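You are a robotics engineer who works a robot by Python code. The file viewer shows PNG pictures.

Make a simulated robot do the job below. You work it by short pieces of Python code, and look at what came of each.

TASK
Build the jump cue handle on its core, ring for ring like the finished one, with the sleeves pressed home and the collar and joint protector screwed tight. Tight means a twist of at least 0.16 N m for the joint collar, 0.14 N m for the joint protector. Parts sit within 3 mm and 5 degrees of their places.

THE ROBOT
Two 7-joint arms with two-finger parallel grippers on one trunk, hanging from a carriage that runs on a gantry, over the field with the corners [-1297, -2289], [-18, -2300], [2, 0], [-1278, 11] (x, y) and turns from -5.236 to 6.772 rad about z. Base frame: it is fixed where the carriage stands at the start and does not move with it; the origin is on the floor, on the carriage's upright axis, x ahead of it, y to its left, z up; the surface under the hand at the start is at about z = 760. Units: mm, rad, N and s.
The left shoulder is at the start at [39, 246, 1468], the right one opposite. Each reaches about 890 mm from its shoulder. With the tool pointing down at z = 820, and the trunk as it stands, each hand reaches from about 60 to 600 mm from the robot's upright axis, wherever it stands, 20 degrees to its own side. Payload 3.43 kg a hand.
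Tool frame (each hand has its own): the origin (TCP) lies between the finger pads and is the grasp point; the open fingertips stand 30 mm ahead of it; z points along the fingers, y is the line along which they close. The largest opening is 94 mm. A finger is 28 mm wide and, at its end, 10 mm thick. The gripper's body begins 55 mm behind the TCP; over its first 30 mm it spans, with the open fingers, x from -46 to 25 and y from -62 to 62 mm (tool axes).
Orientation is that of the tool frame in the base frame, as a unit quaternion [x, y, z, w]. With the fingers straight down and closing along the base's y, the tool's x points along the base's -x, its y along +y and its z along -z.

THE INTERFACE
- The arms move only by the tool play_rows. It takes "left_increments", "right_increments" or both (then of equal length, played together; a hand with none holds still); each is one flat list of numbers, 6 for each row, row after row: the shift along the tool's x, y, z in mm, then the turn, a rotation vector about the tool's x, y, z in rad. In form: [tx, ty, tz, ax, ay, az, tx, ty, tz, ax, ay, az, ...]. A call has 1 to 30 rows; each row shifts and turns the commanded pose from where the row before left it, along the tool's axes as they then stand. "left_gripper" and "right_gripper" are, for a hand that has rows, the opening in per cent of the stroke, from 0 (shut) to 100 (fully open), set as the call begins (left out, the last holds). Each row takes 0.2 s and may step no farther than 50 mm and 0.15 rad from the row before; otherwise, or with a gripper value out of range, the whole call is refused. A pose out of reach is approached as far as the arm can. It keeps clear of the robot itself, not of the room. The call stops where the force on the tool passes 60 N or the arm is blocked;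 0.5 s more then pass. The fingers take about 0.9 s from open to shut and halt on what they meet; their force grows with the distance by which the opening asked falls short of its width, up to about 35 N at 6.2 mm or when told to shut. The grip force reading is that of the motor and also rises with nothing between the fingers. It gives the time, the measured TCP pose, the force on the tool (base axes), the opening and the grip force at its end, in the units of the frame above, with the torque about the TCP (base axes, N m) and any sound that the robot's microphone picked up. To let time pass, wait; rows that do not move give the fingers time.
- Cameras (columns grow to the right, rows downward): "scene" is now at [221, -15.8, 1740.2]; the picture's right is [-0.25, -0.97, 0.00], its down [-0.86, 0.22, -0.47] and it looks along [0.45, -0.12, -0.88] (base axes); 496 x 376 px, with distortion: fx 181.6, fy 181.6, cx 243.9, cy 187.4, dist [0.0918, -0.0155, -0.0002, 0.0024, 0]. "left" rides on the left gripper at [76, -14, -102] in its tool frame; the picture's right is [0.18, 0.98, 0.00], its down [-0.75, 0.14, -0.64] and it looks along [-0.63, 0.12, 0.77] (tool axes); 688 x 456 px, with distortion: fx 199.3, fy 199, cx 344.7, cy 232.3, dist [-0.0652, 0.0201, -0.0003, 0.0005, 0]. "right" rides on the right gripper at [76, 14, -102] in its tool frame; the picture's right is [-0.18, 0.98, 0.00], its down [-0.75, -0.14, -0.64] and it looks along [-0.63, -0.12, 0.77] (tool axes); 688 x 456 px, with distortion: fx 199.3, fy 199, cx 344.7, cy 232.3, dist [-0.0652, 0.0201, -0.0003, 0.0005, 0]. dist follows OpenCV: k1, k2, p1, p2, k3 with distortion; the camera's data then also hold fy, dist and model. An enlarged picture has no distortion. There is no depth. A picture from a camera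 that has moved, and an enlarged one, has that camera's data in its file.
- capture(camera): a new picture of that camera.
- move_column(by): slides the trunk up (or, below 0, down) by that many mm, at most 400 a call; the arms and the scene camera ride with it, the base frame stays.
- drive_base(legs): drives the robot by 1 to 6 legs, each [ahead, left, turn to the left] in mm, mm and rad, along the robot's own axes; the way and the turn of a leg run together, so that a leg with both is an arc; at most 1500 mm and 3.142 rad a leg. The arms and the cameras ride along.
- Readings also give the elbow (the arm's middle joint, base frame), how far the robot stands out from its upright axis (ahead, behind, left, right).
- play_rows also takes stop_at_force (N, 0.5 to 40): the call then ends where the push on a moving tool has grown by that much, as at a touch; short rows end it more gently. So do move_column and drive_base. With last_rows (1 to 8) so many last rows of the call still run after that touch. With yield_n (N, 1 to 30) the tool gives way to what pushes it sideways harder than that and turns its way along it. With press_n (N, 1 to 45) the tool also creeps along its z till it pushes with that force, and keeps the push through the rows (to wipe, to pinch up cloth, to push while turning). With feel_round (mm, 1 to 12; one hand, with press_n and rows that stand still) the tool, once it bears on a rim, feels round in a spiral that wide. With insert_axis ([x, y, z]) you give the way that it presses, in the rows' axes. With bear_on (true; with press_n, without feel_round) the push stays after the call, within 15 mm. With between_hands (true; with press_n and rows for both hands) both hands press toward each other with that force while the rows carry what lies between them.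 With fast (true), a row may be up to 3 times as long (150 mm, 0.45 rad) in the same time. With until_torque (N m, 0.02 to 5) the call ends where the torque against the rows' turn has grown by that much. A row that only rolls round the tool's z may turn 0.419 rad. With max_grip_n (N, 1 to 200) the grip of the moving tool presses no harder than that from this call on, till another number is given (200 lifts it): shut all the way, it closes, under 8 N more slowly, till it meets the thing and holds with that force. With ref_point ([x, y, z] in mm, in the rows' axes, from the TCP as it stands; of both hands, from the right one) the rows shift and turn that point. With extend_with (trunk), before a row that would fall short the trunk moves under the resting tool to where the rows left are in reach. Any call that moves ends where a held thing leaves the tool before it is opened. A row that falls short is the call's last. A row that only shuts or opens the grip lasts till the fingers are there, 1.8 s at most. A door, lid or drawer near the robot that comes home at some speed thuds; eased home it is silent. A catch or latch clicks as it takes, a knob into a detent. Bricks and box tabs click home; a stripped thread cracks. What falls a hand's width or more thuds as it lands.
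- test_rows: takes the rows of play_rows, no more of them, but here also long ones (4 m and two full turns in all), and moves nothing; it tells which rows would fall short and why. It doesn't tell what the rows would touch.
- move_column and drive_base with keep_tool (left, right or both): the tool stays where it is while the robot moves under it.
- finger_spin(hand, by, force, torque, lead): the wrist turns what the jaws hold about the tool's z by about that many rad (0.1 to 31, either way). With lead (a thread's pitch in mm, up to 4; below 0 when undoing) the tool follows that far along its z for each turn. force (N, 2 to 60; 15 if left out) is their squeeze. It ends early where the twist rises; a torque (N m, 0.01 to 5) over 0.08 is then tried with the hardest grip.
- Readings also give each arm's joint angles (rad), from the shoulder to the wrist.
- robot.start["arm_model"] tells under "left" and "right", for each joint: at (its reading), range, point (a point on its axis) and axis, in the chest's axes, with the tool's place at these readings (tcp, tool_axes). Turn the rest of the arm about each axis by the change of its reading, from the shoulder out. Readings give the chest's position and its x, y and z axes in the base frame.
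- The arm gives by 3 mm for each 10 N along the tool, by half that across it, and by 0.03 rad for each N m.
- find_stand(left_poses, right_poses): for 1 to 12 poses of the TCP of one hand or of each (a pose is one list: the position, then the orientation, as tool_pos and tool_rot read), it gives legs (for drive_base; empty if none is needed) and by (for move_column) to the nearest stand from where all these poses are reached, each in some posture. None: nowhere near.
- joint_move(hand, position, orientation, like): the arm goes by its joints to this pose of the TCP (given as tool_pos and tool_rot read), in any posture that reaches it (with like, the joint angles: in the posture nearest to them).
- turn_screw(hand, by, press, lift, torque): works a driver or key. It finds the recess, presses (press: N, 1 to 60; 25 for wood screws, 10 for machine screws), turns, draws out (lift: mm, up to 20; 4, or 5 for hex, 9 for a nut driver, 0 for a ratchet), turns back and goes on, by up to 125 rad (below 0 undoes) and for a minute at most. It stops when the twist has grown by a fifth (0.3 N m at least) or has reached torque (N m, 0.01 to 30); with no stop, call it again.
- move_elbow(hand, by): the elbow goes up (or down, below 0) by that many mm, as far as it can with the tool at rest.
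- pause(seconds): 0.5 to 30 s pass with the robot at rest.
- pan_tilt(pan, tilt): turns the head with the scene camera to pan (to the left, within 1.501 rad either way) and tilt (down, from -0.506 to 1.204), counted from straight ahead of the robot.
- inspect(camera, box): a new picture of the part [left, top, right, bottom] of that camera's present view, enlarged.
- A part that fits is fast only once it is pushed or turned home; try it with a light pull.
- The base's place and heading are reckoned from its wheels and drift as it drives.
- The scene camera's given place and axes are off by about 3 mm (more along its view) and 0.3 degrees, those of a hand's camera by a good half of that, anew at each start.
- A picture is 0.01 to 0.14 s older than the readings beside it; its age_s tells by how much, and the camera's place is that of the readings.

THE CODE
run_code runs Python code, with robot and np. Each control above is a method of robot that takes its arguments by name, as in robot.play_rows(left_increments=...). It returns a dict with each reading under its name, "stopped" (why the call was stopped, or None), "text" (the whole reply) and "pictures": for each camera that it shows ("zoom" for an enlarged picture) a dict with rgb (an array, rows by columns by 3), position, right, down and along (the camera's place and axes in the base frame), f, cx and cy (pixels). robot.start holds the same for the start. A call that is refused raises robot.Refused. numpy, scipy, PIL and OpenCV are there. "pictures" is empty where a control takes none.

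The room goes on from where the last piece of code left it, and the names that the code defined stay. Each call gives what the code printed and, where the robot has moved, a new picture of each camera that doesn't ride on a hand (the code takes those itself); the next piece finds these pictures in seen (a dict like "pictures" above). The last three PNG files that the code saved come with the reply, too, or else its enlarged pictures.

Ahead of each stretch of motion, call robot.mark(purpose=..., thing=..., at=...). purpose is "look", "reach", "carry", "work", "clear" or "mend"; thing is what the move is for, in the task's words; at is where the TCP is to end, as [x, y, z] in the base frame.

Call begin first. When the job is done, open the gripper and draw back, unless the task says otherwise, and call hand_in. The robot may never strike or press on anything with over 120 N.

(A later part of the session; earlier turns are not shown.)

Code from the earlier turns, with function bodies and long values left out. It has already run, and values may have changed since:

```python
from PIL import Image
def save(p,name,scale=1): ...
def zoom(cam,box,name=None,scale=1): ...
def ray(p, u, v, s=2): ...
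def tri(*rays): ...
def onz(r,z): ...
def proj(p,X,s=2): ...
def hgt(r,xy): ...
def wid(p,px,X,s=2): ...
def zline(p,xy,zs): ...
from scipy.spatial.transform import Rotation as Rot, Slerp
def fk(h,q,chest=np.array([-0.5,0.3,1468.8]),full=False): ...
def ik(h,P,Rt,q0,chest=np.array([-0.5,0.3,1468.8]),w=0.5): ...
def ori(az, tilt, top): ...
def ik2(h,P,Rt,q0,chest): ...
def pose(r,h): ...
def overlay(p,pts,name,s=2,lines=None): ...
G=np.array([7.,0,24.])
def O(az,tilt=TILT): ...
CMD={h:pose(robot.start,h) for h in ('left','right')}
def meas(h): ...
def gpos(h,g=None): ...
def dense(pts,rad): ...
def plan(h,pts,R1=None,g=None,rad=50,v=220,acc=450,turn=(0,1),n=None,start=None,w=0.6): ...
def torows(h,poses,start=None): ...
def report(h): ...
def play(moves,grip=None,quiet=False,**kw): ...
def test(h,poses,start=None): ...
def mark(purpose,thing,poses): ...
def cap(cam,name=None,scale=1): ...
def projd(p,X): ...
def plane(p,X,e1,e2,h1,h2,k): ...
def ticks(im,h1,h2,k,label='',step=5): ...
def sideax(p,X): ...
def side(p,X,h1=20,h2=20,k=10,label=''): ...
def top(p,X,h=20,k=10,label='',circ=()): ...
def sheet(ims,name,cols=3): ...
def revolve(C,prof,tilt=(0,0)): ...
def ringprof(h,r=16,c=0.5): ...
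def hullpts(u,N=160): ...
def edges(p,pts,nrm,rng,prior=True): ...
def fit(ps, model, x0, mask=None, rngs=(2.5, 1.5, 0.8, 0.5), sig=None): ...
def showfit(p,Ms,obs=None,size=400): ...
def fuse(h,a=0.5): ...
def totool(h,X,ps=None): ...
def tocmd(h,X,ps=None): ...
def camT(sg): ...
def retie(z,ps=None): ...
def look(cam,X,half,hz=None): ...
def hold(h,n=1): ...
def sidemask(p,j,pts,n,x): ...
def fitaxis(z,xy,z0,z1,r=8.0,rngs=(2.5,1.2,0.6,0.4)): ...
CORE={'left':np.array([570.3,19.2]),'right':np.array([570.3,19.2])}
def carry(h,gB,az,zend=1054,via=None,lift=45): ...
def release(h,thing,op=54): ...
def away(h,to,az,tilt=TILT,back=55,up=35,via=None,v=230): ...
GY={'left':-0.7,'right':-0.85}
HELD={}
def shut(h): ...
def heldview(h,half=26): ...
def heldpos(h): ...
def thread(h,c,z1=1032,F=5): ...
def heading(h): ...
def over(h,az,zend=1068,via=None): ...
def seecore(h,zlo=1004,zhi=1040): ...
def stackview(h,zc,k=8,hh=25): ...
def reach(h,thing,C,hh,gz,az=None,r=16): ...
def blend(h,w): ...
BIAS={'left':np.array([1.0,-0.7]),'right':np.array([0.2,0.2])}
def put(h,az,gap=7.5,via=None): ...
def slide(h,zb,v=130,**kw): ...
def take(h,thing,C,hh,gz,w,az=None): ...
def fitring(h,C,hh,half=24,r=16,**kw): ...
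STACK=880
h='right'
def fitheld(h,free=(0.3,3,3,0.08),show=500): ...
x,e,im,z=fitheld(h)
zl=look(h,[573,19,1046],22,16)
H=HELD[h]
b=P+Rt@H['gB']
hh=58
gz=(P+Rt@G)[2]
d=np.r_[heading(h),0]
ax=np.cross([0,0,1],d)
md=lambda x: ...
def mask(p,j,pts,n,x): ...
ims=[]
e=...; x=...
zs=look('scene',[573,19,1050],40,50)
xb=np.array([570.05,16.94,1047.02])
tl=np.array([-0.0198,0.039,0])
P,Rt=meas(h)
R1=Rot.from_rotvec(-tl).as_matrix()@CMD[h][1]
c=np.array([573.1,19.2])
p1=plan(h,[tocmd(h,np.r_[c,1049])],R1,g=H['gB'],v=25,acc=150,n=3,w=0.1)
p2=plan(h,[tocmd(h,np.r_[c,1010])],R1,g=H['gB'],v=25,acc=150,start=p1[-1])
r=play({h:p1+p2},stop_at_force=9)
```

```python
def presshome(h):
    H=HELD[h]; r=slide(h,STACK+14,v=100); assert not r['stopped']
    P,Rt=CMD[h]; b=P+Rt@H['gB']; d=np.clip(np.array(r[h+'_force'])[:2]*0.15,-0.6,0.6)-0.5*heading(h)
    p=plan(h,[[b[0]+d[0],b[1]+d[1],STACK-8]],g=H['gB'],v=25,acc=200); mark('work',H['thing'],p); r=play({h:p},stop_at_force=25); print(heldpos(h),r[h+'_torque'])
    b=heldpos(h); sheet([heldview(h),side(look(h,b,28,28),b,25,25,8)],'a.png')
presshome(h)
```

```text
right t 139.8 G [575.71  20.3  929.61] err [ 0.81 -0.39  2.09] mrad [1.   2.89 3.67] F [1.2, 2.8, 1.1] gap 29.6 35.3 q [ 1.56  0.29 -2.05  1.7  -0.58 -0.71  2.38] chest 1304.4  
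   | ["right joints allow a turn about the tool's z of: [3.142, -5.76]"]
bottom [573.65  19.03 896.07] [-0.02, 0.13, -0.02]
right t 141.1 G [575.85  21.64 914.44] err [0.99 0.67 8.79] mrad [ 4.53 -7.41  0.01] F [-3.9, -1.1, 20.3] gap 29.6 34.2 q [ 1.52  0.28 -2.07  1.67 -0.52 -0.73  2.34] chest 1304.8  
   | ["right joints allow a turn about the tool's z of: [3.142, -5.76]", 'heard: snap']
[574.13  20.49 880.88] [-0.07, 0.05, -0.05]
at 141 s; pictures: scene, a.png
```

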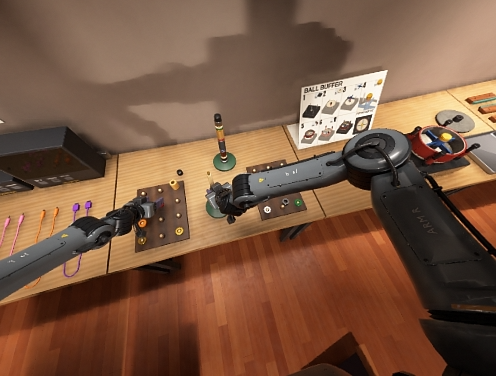

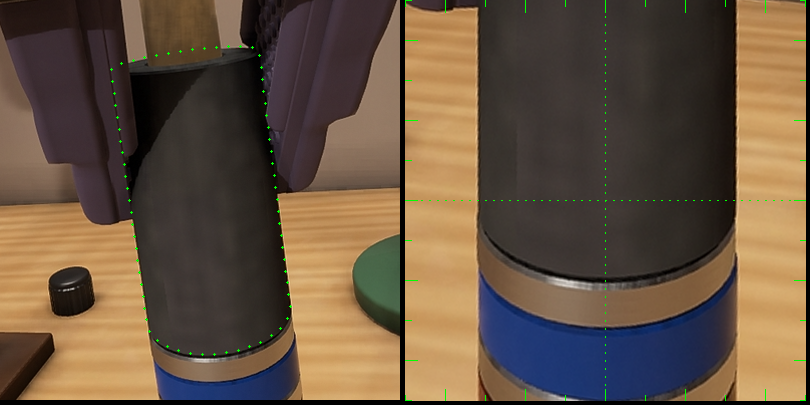

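```python
release('right','grey sleeve'); STACK=938
p=away('right',[556,-198,833],14,via=[[520,-130,880]],up=0); mark('reach','silver ring',p); play({'right':p})
BIAS['right']=np.array([0.1,0.0])
take('right','silver ring',[564,-196,780.3],5,2.5,0.2)
def put(h,az,gap=7.5,via=None,zend=1068):
    c,e,ims=over(h,az,zend,via=via); sheet(ims,'a.png')
    assert e<0.07 and np.linalg.norm(c-heldpos(h)[:2])<6
    r=thread(h,c+BIAS[h],z1=max(1033,STACK+gap),F=7); ims.append(heldview(h)); sheet(ims,'a.png')
    assert not r['stopped'] and np.linalg.norm(r[h+'_force'])<7
    if STACK+gap<1033: r=slide(h,STACK+gap)
    b=heldpos(h); ims.append(side(look(h,b,28,28),b,25,25,8)); sheet(ims,'a.png',4)
put('right',22,7)
```

```text
right t 145.0 G [ 557.55 -197.64  832.72] err [ 1.51  0.12 -0.33] mrad [ 5.79 -2.69 10.05] F [0.1, -0.5, -0.1] gap 50.8 0.1 q [ 1.35  0.8  -2.14  1.76 -0.13 -0.65  1.88] chest 1303.8  
   | ["right joints allow a turn about the tool's z of: [3.142, -5.061]"]
seen [ 564.15 -195.18  781.72] 0.015
right t 146.3 G [ 563.69 -193.55  783.75] err [ 0.58  1.32 -0.57] mrad [-5.11  0.44 -3.89] F [0.5, -0.8, 0.3] gap 50.8 0.1 q [ 1.24  0.71 -2.14  1.61 -0.04 -0.62  1.84] chest 1303.8  
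   | ["right joints allow a turn about the tool's z of: [3.142, -5.061]"]
at grasp [ 563.54 -194.4   781.37] 0.027 ring minus grip point [-0.37 -0.03  0.12] tool [ 7.19 -0.79 23.67]
gap 30.6 35.0 F [-0.4, 0.0, 0.1] None
right t 150.3 G [ 572.19   18.3  1071.21] err [ 0.38 -2.78  0.89] mrad [-2.73  5.22  4.7 ] F [0.0, -0.8, -0.1] gap 30.6 35.0 q [ 1.74  0.36 -1.77  1.82 -1.   -0.53  2.56] chest 1303.5  
   | ["right joints allow a turn about the tool's z of: [0.524, -5.934]"]
bottom [ 572.24   17.4  1068.83] core [573.06  20.1 ] 0.015
correct by [0.92 2.7 ]
right t 152.3 G [ 573.15   21.02 1034.17] err [-0.03 -1.33 -0.84] mrad [-1.8  -3.16 -4.98] F [0.1, -4.0, 1.1] gap 30.6 35.3 q [ 1.67  0.34 -1.81  1.79 -0.94 -0.6   2.51] chest 1303.6  
   | ["right joints allow a turn about the tool's z of: [3.84, -5.934]"]
bottom [ 573.21   20.11 1031.78] [-0.1, -0.02, -0.05]
right t 154.0 G [573.06  21.77 948.48] err [-0.15 -0.03  1.06] mrad [ 0.17 -3.53 -3.91] F [-0.3, -4.8, 4.4] gap 30.6 35.2 q [ 1.53  0.32 -1.93  1.71 -0.71 -0.69  2.37] chest 1303.9  
   | ["right joints allow a turn about the tool's z of: [3.142, -5.934]"]
bottom [573.11  20.87 946.09] [-0.17, -0.01, -0.05]
at 154 s; pictures: scene, c.png, a.png
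```

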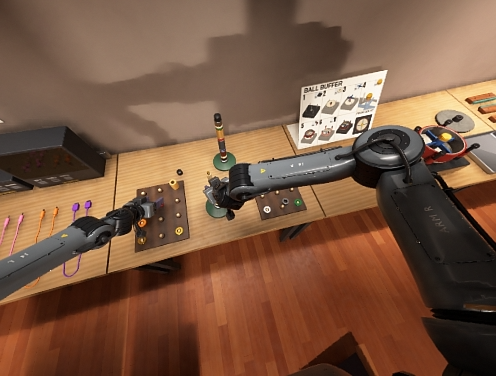

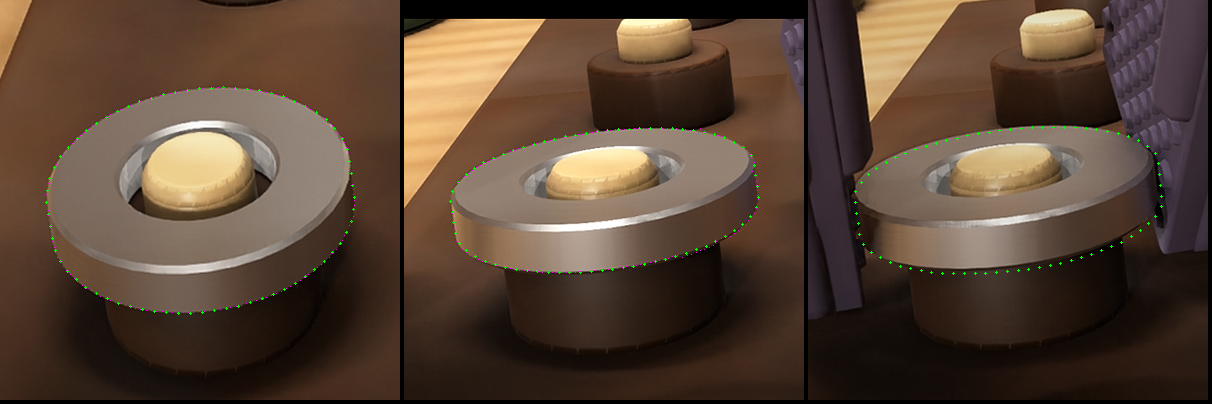

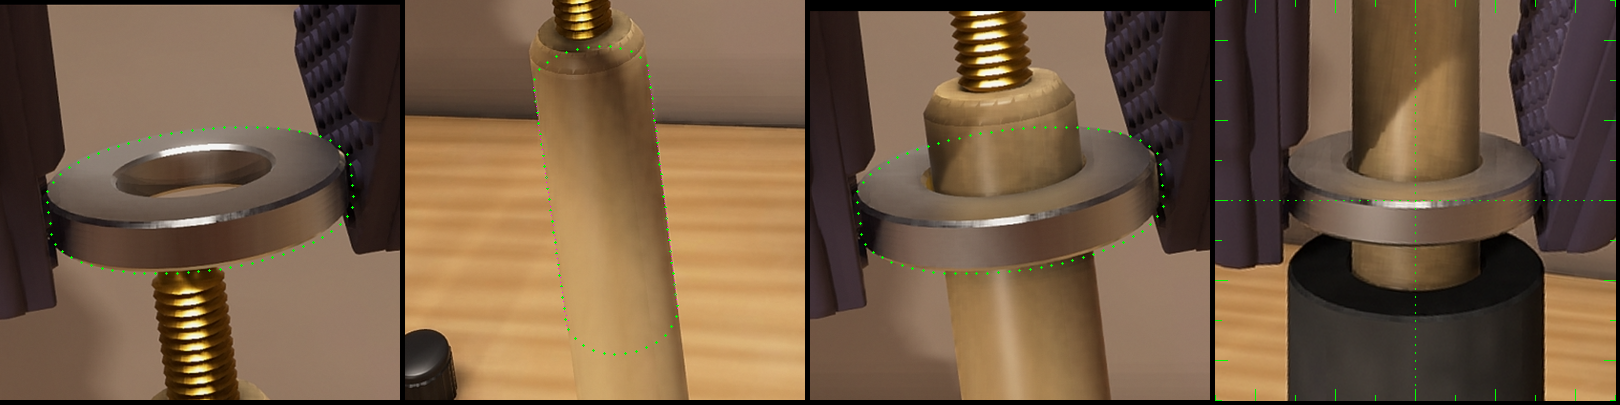

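```python
GY['right']=-0.6; BIAS['right']=np.array([0.1,-0.3])
release('right','silver ring'); fuse('right'); STACK=943
p=away('right',[481,-198,833],16,via=[[480,-140,890]],up=0); mark('reach','silver ring',p); play({'right':p})
take('left','red ring',[639,280,780.5],8,4,0.2)
put('left',-22,5.5)
```

```text
right t 157.9 G [ 481.4  -196.61  832.03] err [ 0.51  1.3  -0.93] mrad [2.01 4.39 4.26] F [0.1, -0.3, 1.0] gap 50.6 0.0 q [ 1.29  0.92 -2.17  1.98  0.02 -0.77  1.71] chest 1303.2  
   | ["right joints allow a turn about the tool's z of: [1.571, -4.887]"]
seen [639.85 279.94 780.63] 0.028
left t 159.3 G [639.96 279.87 785.38] err [0.35 0.06 0.28] mrad [ 7.61 -3.07 -5.37] F [0.4, -0.3, -0.7] gap 50.7 0.1 q [ 1.27  0.73 -2.15  1.31 -0.04 -0.25  1.78] chest 1303.2  
   | ["left joints allow a turn about the tool's z of: [5.061, -3.491]"]
at grasp [639.19 280.4  782.54] 0.039 ring minus grip point [-0.55  1.2   1.16] tool [ 6.87  0.27 22.54]
gap 30.7 35.3 F [0.5, 0.0, -0.5] None
left t 163.5 G [ 569.03   21.51 1071.39] err [-0.9   0.91  0.53] mrad [ 0.28 -1.48 -7.54] F [0.6, -0.8, -0.6] gap 30.7 35.2 q [ 1.8   0.46 -1.87  1.92 -0.91 -0.52  2.54] chest 1306.9  
   | ["left joints allow a turn about the tool's z of: [5.934, -0.524]"]
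bottom [ 568.1    21.14 1068.54] core [569.    20.66] 0.019
correct by [ 1.6  -0.98]
left t 165.7 G [ 570.15   20.46 1034.19] err [-0.93  0.33 -1.39] mrad [ 1.24 -0.96 -1.23] F [0.2, 2.2, 0.6] gap 30.7 35.0 q [ 1.75  0.45 -1.92  1.89 -0.84 -0.56  2.5 ] chest 1303.5  
   | ["left joints allow a turn about the tool's z of: [5.934, -1.047]"]
bottom [ 569.22   20.09 1031.34] [0.1, 0.01, 0.06]
left t 167.4 G [569.83  20.65 951.33] err [-1.36  0.2  -0.06] mrad [ 0.53 -4.61 -0.94] F [1.4, 1.7, 0.6] gap 30.7 34.9 q [ 1.62  0.41 -2.03  1.81 -0.63 -0.66  2.37] chest 1300.1  
   | ["left joints allow a turn about the tool's z of: [5.76, -3.316]"]
bottom [568.91  20.28 948.48] [0.08, -0.04, 0.01]
at 167 s; pictures: scene, c.png, a.png
```

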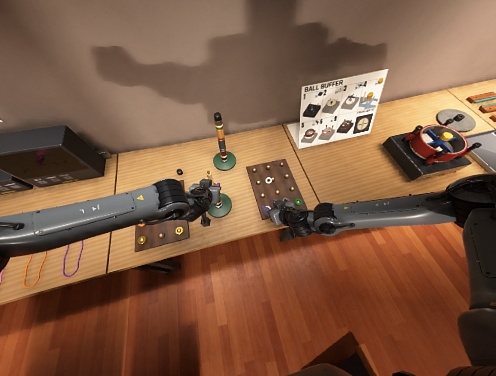

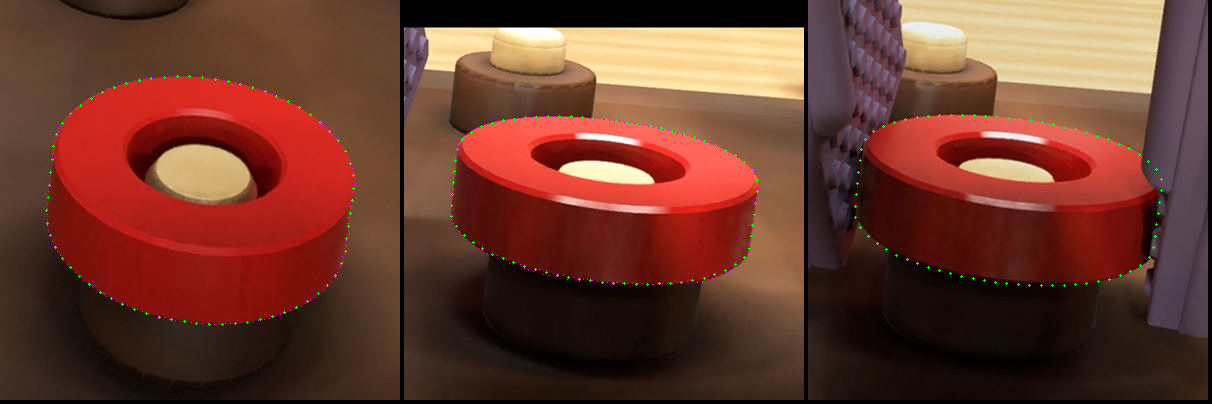

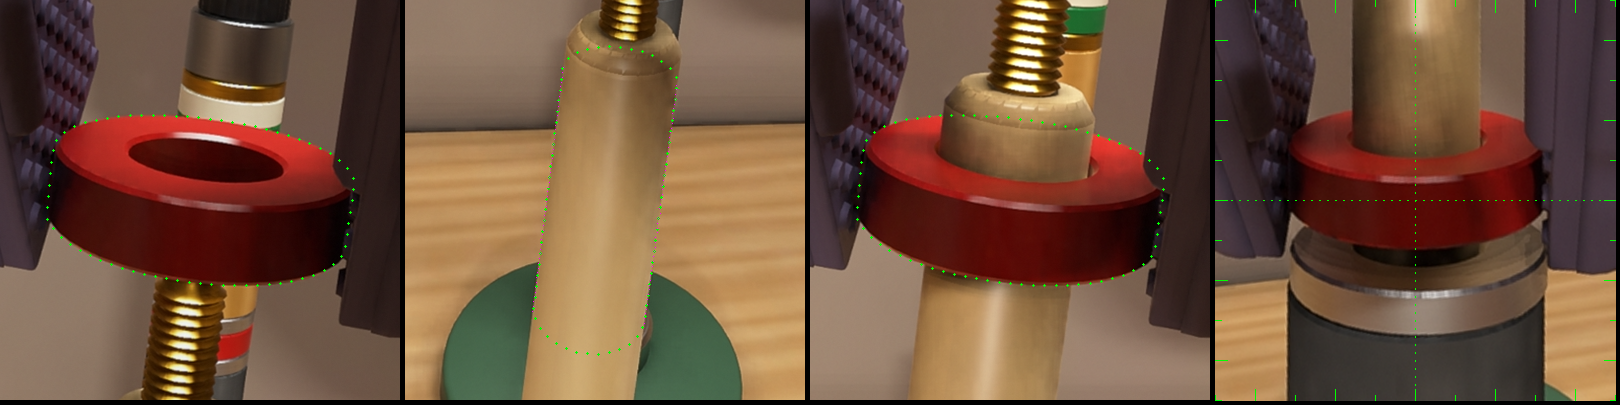

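```python
release('left','red ring'); fuse('left'); STACK=951
p=away('left',[688,212,852],-16,via=[[555,170,905]],up=0); mark('reach','maple sleeve',p); play({'left':p})
take('right','silver ring',[489,-195.5,780.5],5,2.5,0.2)
put('right',22,7)
```

```text
left t 170.9 G [686.66 214.78 851.8 ] err [-1.19  2.8  -0.13] mrad [-1.98  7.    2.15] F [0.4, 0.6, -0.6] gap 51.1 0.0 q [ 1.43  0.59 -2.14  1.32 -0.24 -0.29  1.97] chest 1305.2  
   | ["left joints allow a turn about the tool's z of: [5.236, -3.491]"]
seen [ 489.42 -194.06  781.62] 0.018
right t 172.3 G [ 488.6  -195.11  783.03] err [-0.42 -0.71 -0.85] mrad [2.   4.39 0.44] F [0.6, 0.0, 0.1] gap 50.6 0.0 q [ 1.14  0.85 -2.12  1.82  0.11 -0.72  1.63] chest 1306.6  
   | ["right joints allow a turn about the tool's z of: [3.142, -4.887]"]
at grasp [ 488.46 -194.85  781.09] 0.022 ring minus grip point [-0.31  0.83  0.56] tool [ 6.67  0.29 23.55]
gap 30.7 34.8 F [-0.6, -0.4, -0.9] None
right t 176.5 G [ 569.54   21.46 1068.49] err [-2.28  0.64 -1.47] mrad [ 3.18 -0.06 -1.95] F [0.4, -0.4, -0.9] gap 30.7 35.0 q [ 1.66  0.36 -1.69  1.82 -1.06 -0.59  2.53] chest 1305.4  
   | ["right joints allow a turn about the tool's z of: [0.698, -5.934]"]
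bottom [ 569.72   20.9  1066.54] core [573.16  20.55] 0.013
correct by [ 3.54 -0.65]
right t 178.3 G [ 575.64   19.56 1047.89] err [0. 0. 0.] mrad [0. 0. 0.] F [0.0, 1.0, 1.2] gap 30.7 35.0 q [ 1.62  0.37 -1.71  1.79 -1.01 -0.61  2.48] chest 1305.3 STOP stopped in row 7 (right hand): the force on the tool changed by as much as was asked; the commanded pose now lies on the row's line, as far along as the tool got
   | ["right joints allow a turn about the tool's z of: [1.047, -5.934]", "stopped in row 7 (right hand): the force on the tool changed by as much as was asked; the commanded pose now lies on the row's line, as far along as the tool got"]
bottom [ 575.82   19.   1045.94] [-0.01, 0.01, -0.02]
Traceback (most recent call last):
  File "code54", line 4, in <module>
    put('right',22,7)
    ~~~^^^^^^^^^^^^^^
  File "code52", line 9, in put
    assert not r['stopped'] and np.linalg.norm(r[h+'_force'])<7
           ^^^^^^^^^^^^^^^^^^^^^^^^^^^^^^^^^^^^^^^^^^^^^^^^^^^^
AssertionError
at 178 s; pictures: scene, c.png, a.png
```

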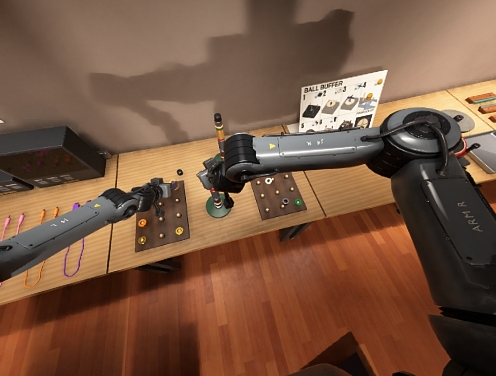

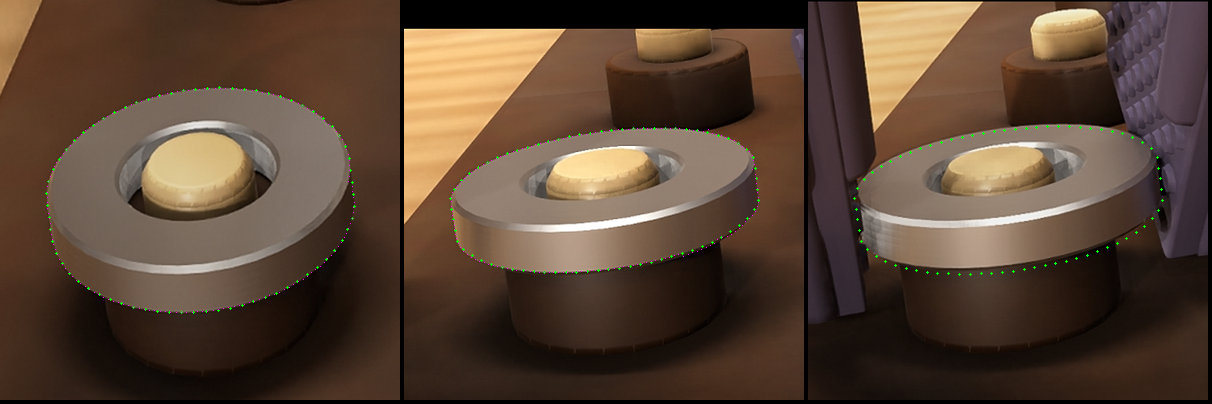

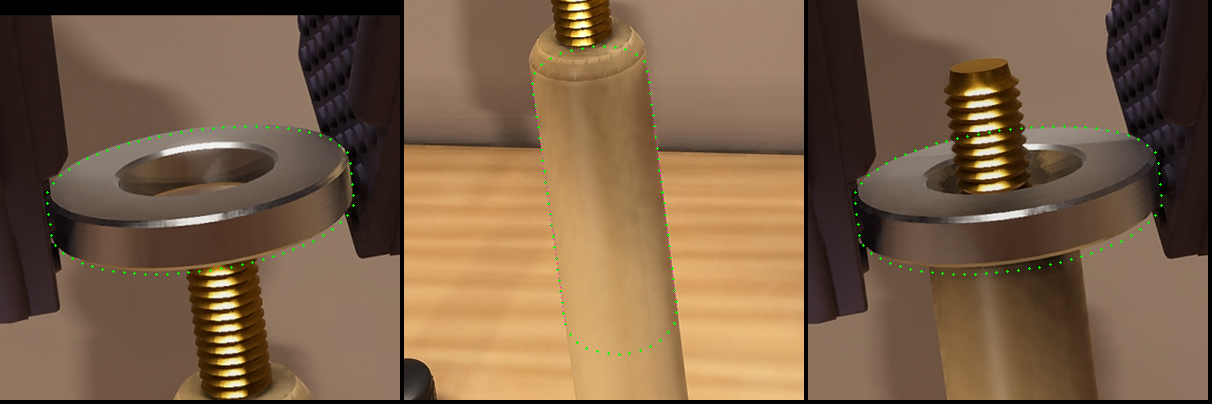

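```python
h='right'; H=HELD[h]
c,e,ims=seecore(h,995,1030); b=heldpos(h)
def rethread(h,c,z1=1033,F=7,purpose='mend'):
    H=HELD[h]; b=heldpos(h); print('correct by',c-b[:2])
    p1=plan(h,[tocmd(h,np.r_[c,b[2]+1.0])],g=H['gB'],v=25,acc=150,n=2)
    p2=plan(h,[tocmd(h,np.r_[c,z1])],g=H['gB'],v=25,acc=200,start=p1[-1])
    mark(purpose,H['thing'],p2); r=play({h:p1+p2},stop_at_force=F); print('bottom',heldpos(h)); return r
assert e<0.06 and np.linalg.norm(c-b[:2])<4.5
r=rethread(h,c); ims.append(heldview(h)); sheet(ims,'a.png',4)
assert not r['stopped']
slide(h,STACK+7); b=heldpos(h); ims.append(side(look(h,b,28,28),b,25,25,8)); sheet(ims,'a.png',4)
```

```text
bottom [ 575.82   19.   1045.94] core [574.57  20.  ] 0.022
correct by [-1.25  1.  ]
right t 179.9 G [ 573.25   20.62 1045.38] err [0. 0. 0.] mrad [0. 0. 0.] F [0.2, -1.1, 0.5] gap 30.7 34.6 q [ 1.61  0.36 -1.71  1.79 -1.01 -0.62  2.48] chest 1305.4 STOP stopped in row 6 (right hand): the force on the tool changed by as much as was asked; the commanded pose now lies on the row's line, as far along as the tool got
   | ["right joints allow a turn about the tool's z of: [1.047, -5.934]", "stopped in row 6 (right hand): the force on the tool changed by as much as was asked; the commanded pose now lies on the row's line, as far along as the tool got"]
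bottom [ 573.43   20.05 1043.44]
Traceback (most recent call last):
  File "code55", line 10, in <module>
    assert not r['stopped']
           ^^^^^^^^^^^^^^^^
AssertionError
at 180 s; pictures: scene, a.png
```

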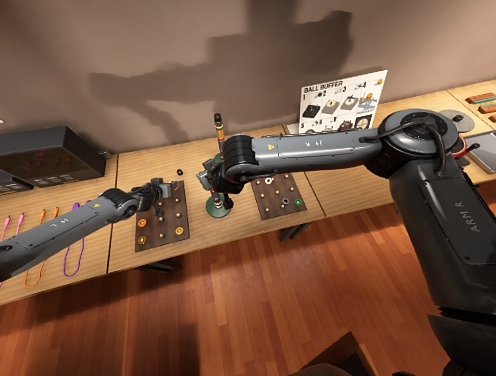

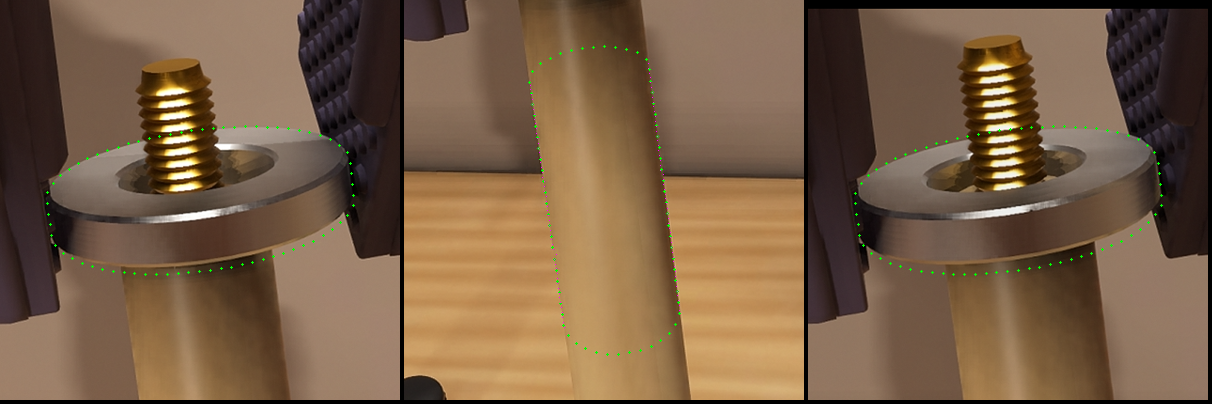

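```python
c,e,ims=seecore(h,995,1030); b=heldpos(h)
z=look(h,b+[0,0,5],18,16)
im=plane(z,b+[0,0,5],sideax(z,b)[0],np.array([0,0,1.]),20,18,24); Image.fromarray(ticks(np.clip(im**0.7*5.3,0,255).astype(np.uint8),20,18,24)).save('b.png')
# ring with tilt, using outline and the hole's top rim
def circ(x,r_,zz): return revolve(x[:3],[(r_,zz)],x[3:5])
md=lambda x:[revolve(x[:3],ringprof(5,16),x[3:5])]
for dx in (-1.5,0,1.5):
    x,e,ob=fit([z],md,list(b+np.r_[dx*heading(h),0.4])+[0,0],sig=[5,5,5,.1,.1],rngs=(0.7,0.5,0.3)); print(x[:3],x[3:]*1000,e)
sheet([showfit(z,md(x),ob,700)],'a.png')
```

```text
bottom [ 573.43   20.05 1043.44] core [573.43  19.63] 0.012
[ 572.33   19.9  1043.69] [-20.75   7.23] 0.0632804538155428
[ 572.74   20.   1043.97] [-23.77  43.55] 0.024562875484572446
[ 572.75   20.   1043.96] [-23.97  43.28] 0.023711498098977917
at 180 s; pictures: b.png, a.png
```

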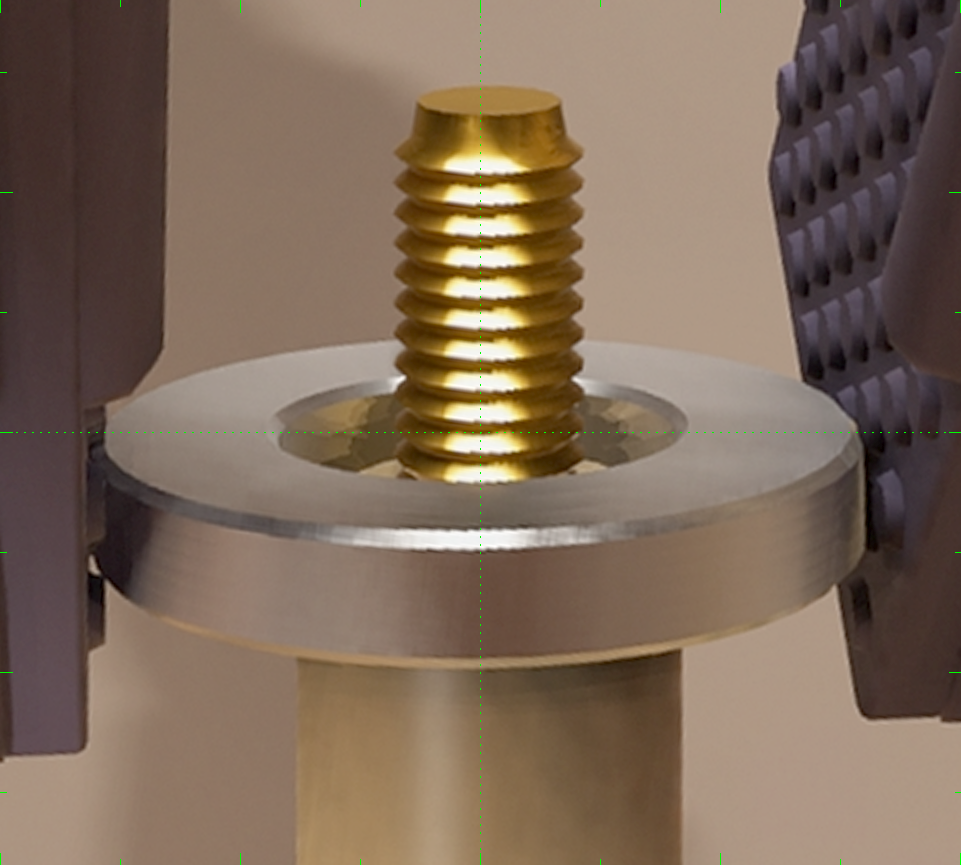

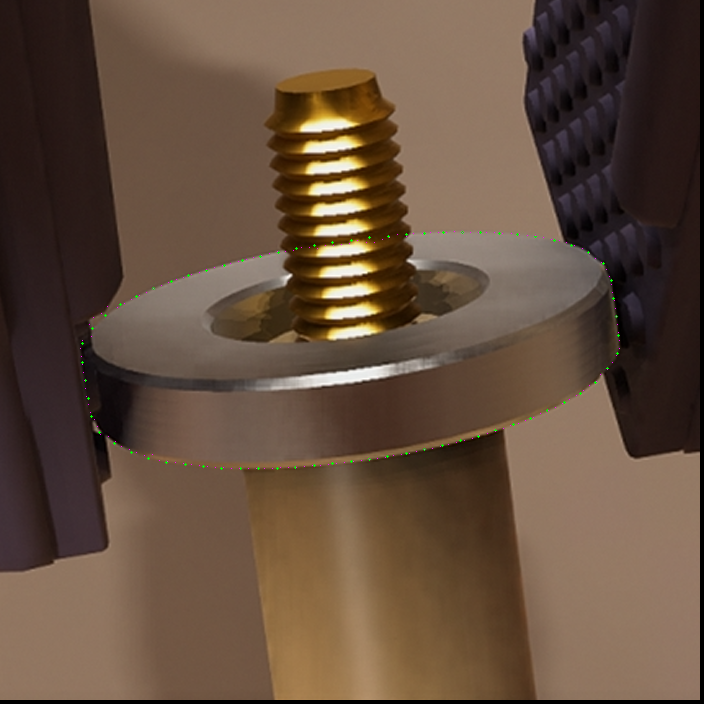

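```python
tl=np.array([-0.018,0.040,0]); P,Rt=meas(h); xb=np.array([573.1,20.02,1043.96])
H['gB']=totool(h,xb); H['axis']=Rt.T@Rot.from_rotvec(tl).apply([0,0,1]); R1=Rot.from_rotvec(-tl).as_matrix()@CMD[h][1]
c=np.array([573.35,19.62])
p1=plan(h,[tocmd(h,np.r_[c,1044.6])],R1,g=H['gB'],v=25,acc=150,n=2,w=0.15)
p2=plan(h,[tocmd(h,np.r_[c,1033])],R1,g=H['gB'],v=20,acc=150,start=p1[-1])
mark('mend','silver ring',p2); r=play({h:p1+p2},stop_at_force=11); print(heldpos(h),r[h+'_torque'])
ims=[heldview(h)]; sheet(ims,'a.png')
if not r['stopped'] and np.linalg.norm(r[h+'_force'])<7:
    slide(h,STACK+7); b=heldpos(h); ims.append(side(look(h,b,28,28),b,25,25,8)); sheet(ims,'a.png',4)
```

```text
right t 181.7 G [ 572.94   21.89 1034.9 ] err [-0.51  1.72  0.46] mrad [-1.82 -0.77  1.03] F [-0.4, -1.9, 0.5] gap 30.7 35.3 q [ 1.58  0.38 -1.73  1.81 -0.94 -0.69  2.44] chest 1305.4  
   | ["right joints allow a turn about the tool's z of: [3.491, -5.934]"]
[ 572.85   21.31 1033.46] [-0.04, 0.01, -0.01]
right t 183.2 G [572.83  19.78 961.81] err [-0.55 -0.19  2.36] mrad [2.56 0.07 0.74] F [-1.9, 1.9, 0.5] gap 30.7 35.3 q [ 1.48  0.37 -1.85  1.75 -0.7  -0.75  2.29] chest 1305.9  
   | ["right joints allow a turn about the tool's z of: [3.142, -5.934]"]
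bottom [572.74  19.21 960.37] [0.03, 0.06, 0.01]
at 183 s; pictures: scene, a.png
```

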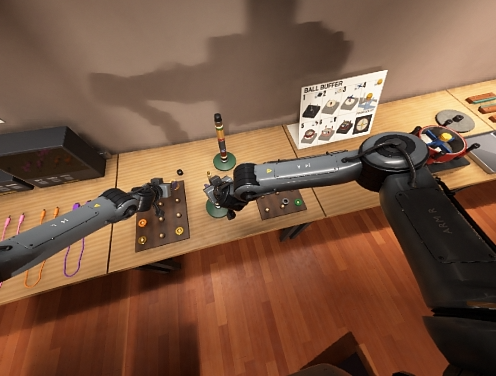

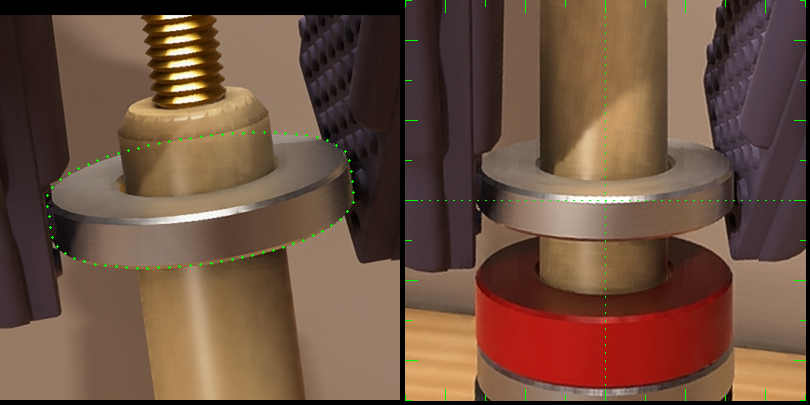

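```python
release('right','silver ring',49); fuse('right'); STACK=956
p=away('right',[481,-346,834],-2,via=[[482,-200,890]],up=0); mark('reach','green ring',p); play({'right':p})
h='left'
z=look(h,[714,205,803],24,30)
md=lambda x:[revolve(x[:3],ringprof(x[3],16))]
x,e,ob=fit([z],md,[713.5,205.5,781,46],rngs=(3.5,2,1,0.5)); print(x,e)
sheet([showfit(z,md(x),ob,500)],'b.png')
assert e<0.06 and abs(x[3]-46)<1.5
take(h,'maple sleeve',x[:3],46,29,0.0)
```

```text
right t 187.1 G [ 482.37 -344.72  835.69] err [1.34 1.21 1.67] mrad [ 2.4  -1.28  1.46] F [0.3, 0.1, 0.4] gap 45.9 0.1 q [ 1.25  1.19 -2.13  1.96  0.02 -0.74  1.78] chest 1305.2  
   | ["right joints allow a turn about the tool's z of: [1.396, -4.887]"]
[712.74 204.46 780.2   46.39] 0.05215768863525701
seen [712.83 204.44 780.54] 0.058
left t 188.6 G [712.9  204.07 809.54] err [-0.84  0.39  0.01] mrad [-5.3   4.85 -0.43] F [-0.2, 0.2, 0.0] gap 51.1 0.1 q [ 1.32  0.47 -2.13  1.07 -0.19 -0.21  1.96] chest 1305.2  
   | ["left joints allow a turn about the tool's z of: [5.236, -3.665]"]
at grasp [714.09 203.53 781.3 ] 0.028 ring minus grip point [1.38 0.14 0.75] tool [ 5.54 -0.19 24.32]
gap 30.6 35.0 F [-0.3, 0.1, -0.7] None
at 190 s; pictures: scene, b.png, a.png, c.png
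```

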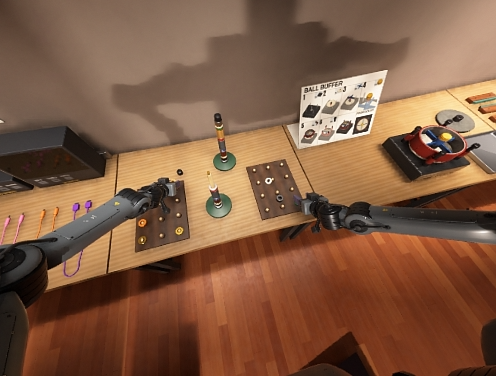

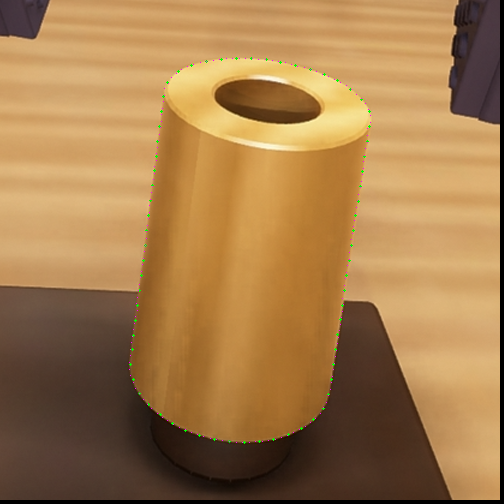

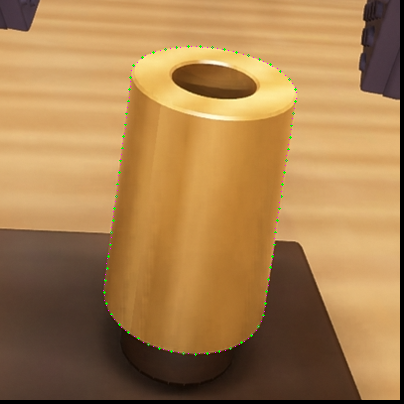

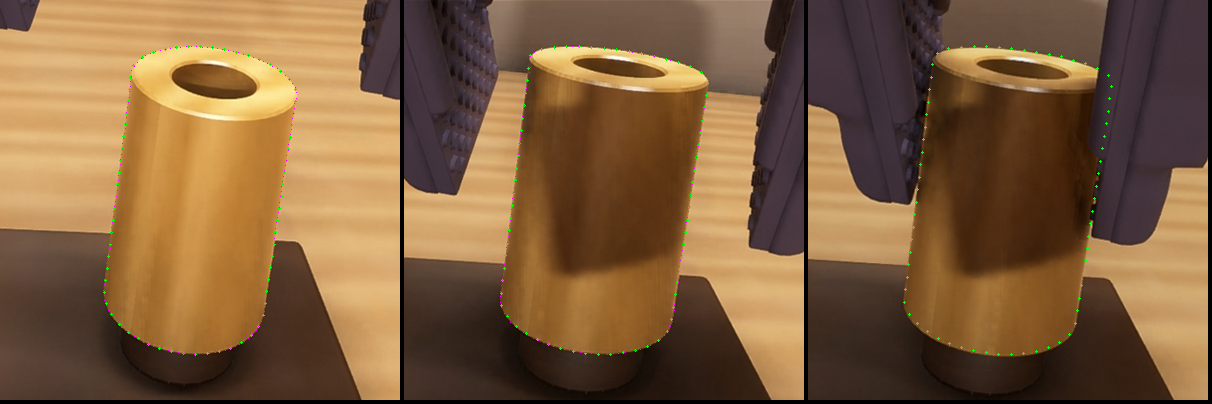

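```python
c,e,ims=over(h,-22)
H=HELD[h]; P,Rt=meas(h); b=heldpos(h); hh=46; gz=(P+Rt@G)[2]
z=look(h,b+[0,0,hh/2],22,hh/2+6); md=lambda x:[revolve(x[:3],ringprof(hh,16),x[3:5])]
x,e,ob=fit([z],md,list(b)+[0,0],mask=mask,sig=[5,5,5,.2,.2],rngs=(1.2,0.8,0.4,0.3)); print(x[:3],x[3:]*1000,e)
sheet(ims+[showfit(z,md(x),ob,400)],'a.png')
```

```text
left t 192.5 G [ 568.7    22.75 1097.35] err [0.75 1.22 1.14] mrad [0.97 1.77 3.6 ] F [-0.1, 0.2, -0.6] gap 30.6 34.1 q [ 1.89  0.45 -1.89  1.93 -0.94 -0.45  2.6 ] chest 1305.9  
   | ["left joints allow a turn about the tool's z of: [5.934, -0.524]"]
bottom [ 569.68   21.61 1069.11] core [568.57  21.13] 0.028
[ 569.7    21.63 1068.77] [-1.76 -4.27] 0.07754581600521995
at 193 s; pictures: scene, a.png
```

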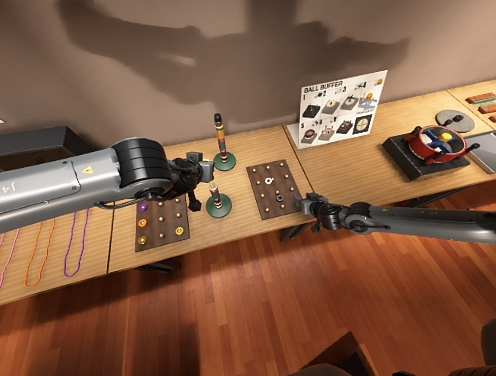

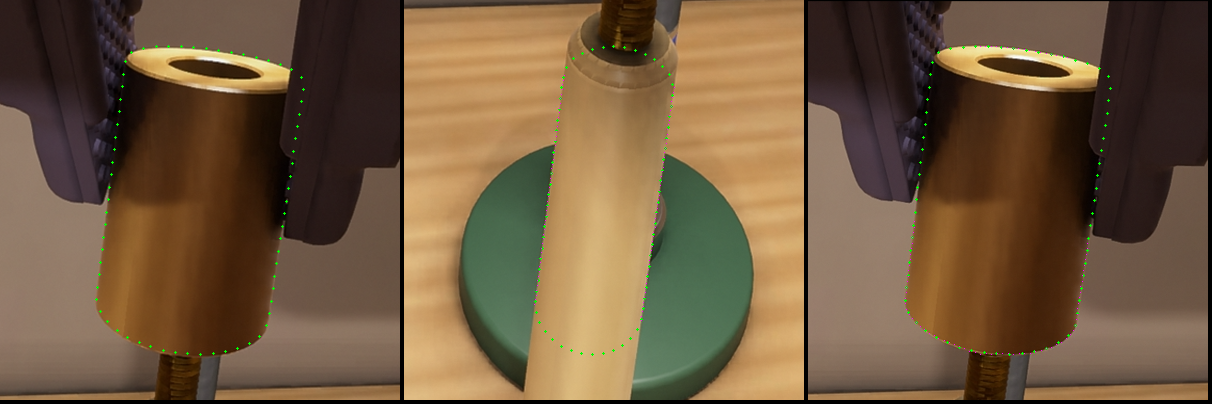

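```python
BIAS['left']=np.array([0.6,-0.3])
def aim(h,c,gain=0.75):
    b=heldpos(h)[:2]; return b+gain*(c+BIAS[h]-b)
r=thread(h,aim(h,c),z1=1025,F=10)
assert not r['stopped'] and np.linalg.norm(r[h+'_force'])<7
presshome(h)
```

```text
correct by [-0.38 -0.59]
left t 194.9 G [ 568.85   21.54 1053.47] err [0.82 0.02 0.78] mrad [ 0.13 -0.94  1.94] F [0.8, -0.9, 0.5] gap 30.6 35.5 q [ 1.82  0.44 -1.94  1.91 -0.86 -0.53  2.56] chest 1304.7  
   | ["left joints allow a turn about the tool's z of: [5.934, -0.524]"]
bottom [ 569.87   20.39 1025.23] [0.02, -0.05, 0.02]
left t 196.3 G [568.98  22.65 997.46] err [ 0.9   1.35 -0.78] mrad [-2.45  1.45 -1.46] F [0.5, -2.0, -0.8] gap 30.6 35.3 q [ 1.74  0.42 -2.02  1.87 -0.73 -0.59  2.48] chest 1302.0  
   | ["left joints allow a turn about the tool's z of: [5.76, -3.491]"]
bottom [569.93  21.42 969.22] [-0.04, 0.03, -0.04]
left t 197.5 G [568.69  21.72 985.34] err [0.79 0.46 9.02] mrad [-2.51 -6.86  5.66] F [-4.7, 2.6, 19.2] gap 30.6 34.8 q [ 1.7   0.42 -2.03  1.86 -0.7  -0.63  2.46] chest 1302.0  
   | ["left joints allow a turn about the tool's z of: [5.76, -3.316]", 'heard: snap']
[569.89  20.5  957.12] [0.01, -0.02, 0.02]
at 198 s; pictures: scene, a.png
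```

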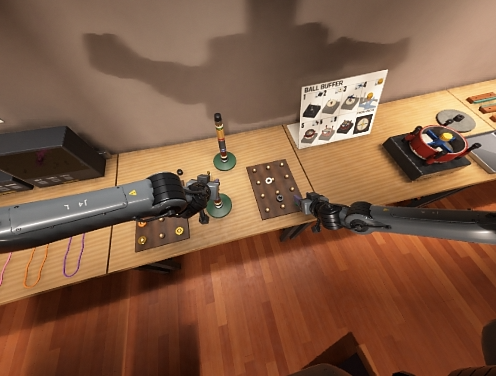

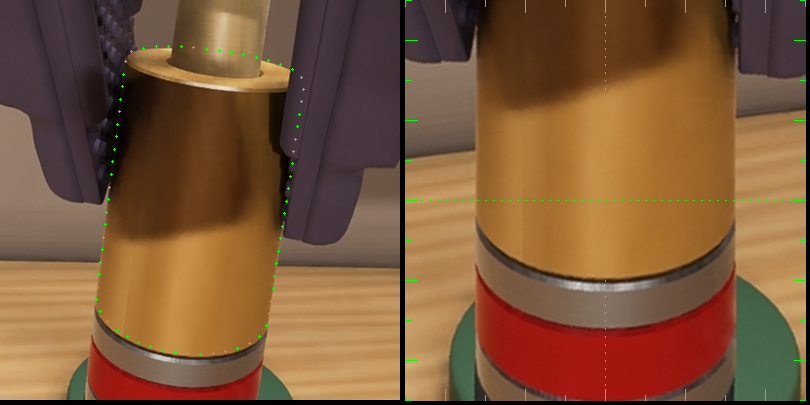

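```python
release('left','maple sleeve'); STACK=1002
p=away('left',[481,209,833],-18,via=[[478,160,910]],up=0); mark('reach','brass ring',p); play({'left':p})
take('left','brass ring',[489,205,781],5,2.5,0.2)
def put(h,az,gap=7.5,via=None,zend=1068):
    c,e,ims=over(h,az,zend,via=via); sheet(ims,'a.png')
    assert e<0.07 and np.linalg.norm(c-heldpos(h)[:2])<6
    r=thread(h,aim(h,c),z1=STACK+gap,F=10); ims.append(heldview(h))
    b=heldpos(h); ims.append(side(look(h,b,28,28),b,25,25,8)); sheet(ims,'a.png',4)
put('left',-22,7)
```

```text
left t 201.0 G [481.27 210.32 833.03] err [ 0.2   1.42 -0.03] mrad [-1.98 -4.19 -5.76] F [0.6, -1.2, 0.1] gap 50.8 0.0 q [ 1.26  0.98 -2.15  1.98  0.04 -0.71  1.62] chest 1302.2  
   | ["left joints allow a turn about the tool's z of: [4.887, -1.571]"]
seen [488.77 206.63 781.75] 0.026
left t 202.5 G [490.5  204.59 785.03] err [ 1.82 -2.12  0.85] mrad [ 1.14  3.59 -2.01] F [0.1, -0.3, -0.2] gap 50.8 0.1 q [ 1.17  0.88 -2.14  1.83  0.11 -0.66  1.61] chest 1302.2  
   | ["left joints allow a turn about the tool's z of: [4.887, -3.142]"]
at grasp [489.85 204.9  780.77] 0.029 ring minus grip point [-0.43  0.97 -1.76] tool [ 8.72  0.09 24.81]
gap 30.6 35.0 F [-0.2, -0.9, 1.0] None
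left t 206.6 G [ 570.63   22.25 1072.48] err [0.85 1.55 0.21] mrad [-4.48  0.94  5.96] F [0.8, 0.5, -0.4] gap 30.6 34.9 q [ 1.72  0.48 -1.75  1.9  -1.   -0.55  2.51] chest 1301.5  
   | ["left joints allow a turn about the tool's z of: [5.934, -0.524]"]
bottom [ 569.86   21.78 1068.22] core [569.37  21.03] 0.014
correct by [ 0.09 -0.79]
left t 209.6 G [ 571.99   21.14 1012.16] err [ 1.71  0.33 -0.97] mrad [ 0.85  1.01 -4.83] F [1.4, 1.0, 0.0] gap 30.6 34.9 q [ 1.63  0.47 -1.84  1.86 -0.85 -0.62  2.41] chest 1301.5  
   | ["left joints allow a turn about the tool's z of: [5.76, -3.665]"]
bottom [ 571.2    20.69 1007.9 ] [0.03, -0.03, 0.05]
at 210 s; pictures: scene, c.png, a.png
```

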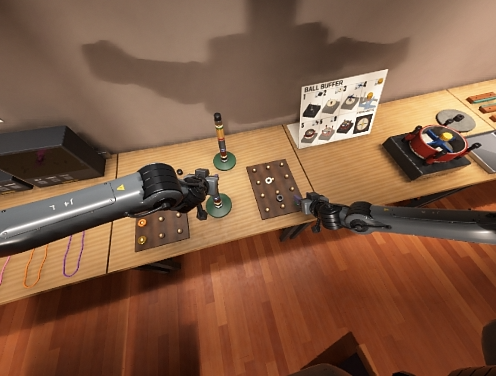

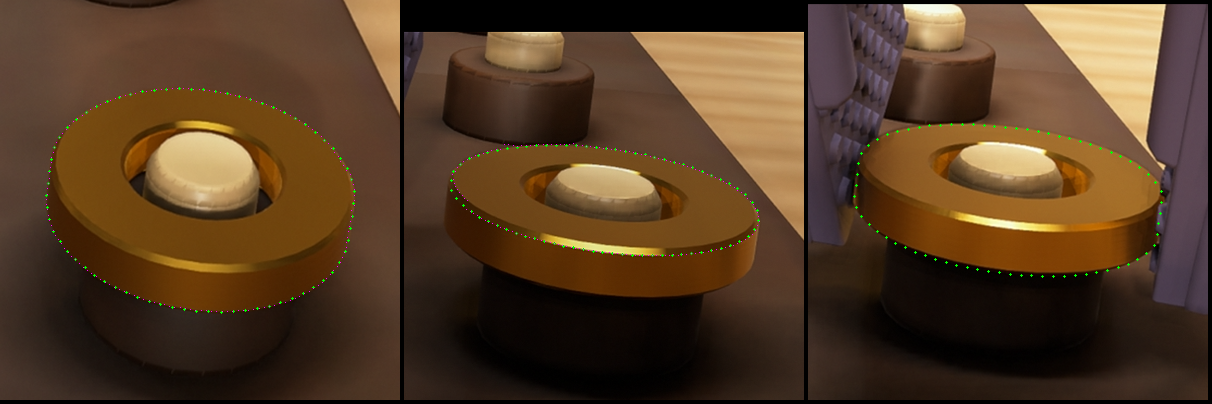

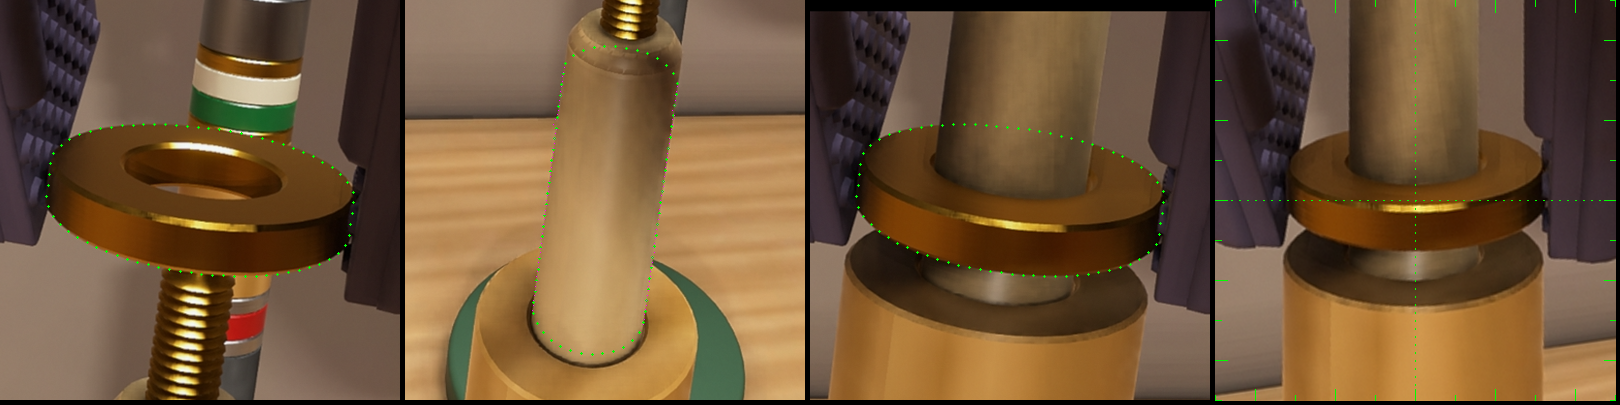

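```python
release('left','brass ring'); fuse('left'); STACK=1007
p=away('left',[481,360,833],-18,via=[[478,250,910]],up=0); mark('reach','brass ring',p); play({'left':p})
def seecore(h,zlo=None,zhi=1042):
    zlo=max(1004,STACK+4) if zlo is None else zlo
    b=heldpos(h); z=look(h,[570.5,19.5,(zlo+zhi)/2],16,22); c,e,im=fitaxis(z,CORE[h],zlo,zhi); print('bottom',b,'core',c,round(e,3))
    return c,e,[heldview(h),im]
CORE['right']=np.array([573.0,20.0]); CORE['left']=np.array([569.0,20.7])
take('right','green ring',[489,-345.5,780.8],8,4,0.2)
put('right',22,5.5)
```

```text
left t 213.2 G [477.11 358.46 833.13] err [-3.8  -1.58  0.17] mrad [0.19 4.49 3.16] F [-0.1, 0.3, -0.3] gap 50.7 0.1 q [ 1.31  1.28 -2.18  1.89  0.04 -0.35  1.48] chest 1301.4  
   | ["left joints allow a turn about the tool's z of: [4.538, -1.571]"]
seen [ 487.67 -346.38  780.85] 0.029
right t 214.6 G [ 485.57 -343.77  783.59] err [-0.99  1.62 -0.23] mrad [-0.19 -1.23  1.38] F [-0.4, -0.8, 0.4] gap 45.9 0.2 q [ 1.14  1.09 -2.13  1.82  0.15 -0.71  1.75] chest 1301.4  
   | ["right joints allow a turn about the tool's z of: [1.396, -4.887]"]
at grasp [ 487.75 -344.65  780.99] 0.023 ring minus grip point [ 2.19 -0.28  1.4 ] tool [ 4.43 -0.81 24.48]
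gap 29.5 35.0 F [-0.9, 0.2, -0.2] None
right t 219.3 G [ 569.79   22.1  1070.55] err [-1.32  2.22 -0.03] mrad [ 0.86  2.13 -2.88] F [0.1, -0.3, 0.4] gap 29.5 34.5 q [ 1.68  0.36 -1.71  1.81 -1.05 -0.57  2.54] chest 1301.3  
   | ["right joints allow a turn about the tool's z of: [0.524, -5.934]"]
bottom [ 571.64   22.2  1067.95] core [572.15  20.37] 0.025
correct by [ 0.46 -1.6 ]
right t 221.9 G [ 571.98   20.87 1017.61] err [0.92 1.43 2.44] mrad [ 3.1  -2.96 -0.65] F [-4.2, 0.8, 7.0] gap 29.5 35.3 q [ 1.6   0.36 -1.78  1.79 -0.93 -0.64  2.46] chest 1301.3  
   | ["right joints allow a turn about the tool's z of: [3.491, -5.934]"]
bottom [ 573.84   20.98 1015.01] [0.01, 0.06, 0.04]
at 222 s; pictures: scene, c.png, a.png
```

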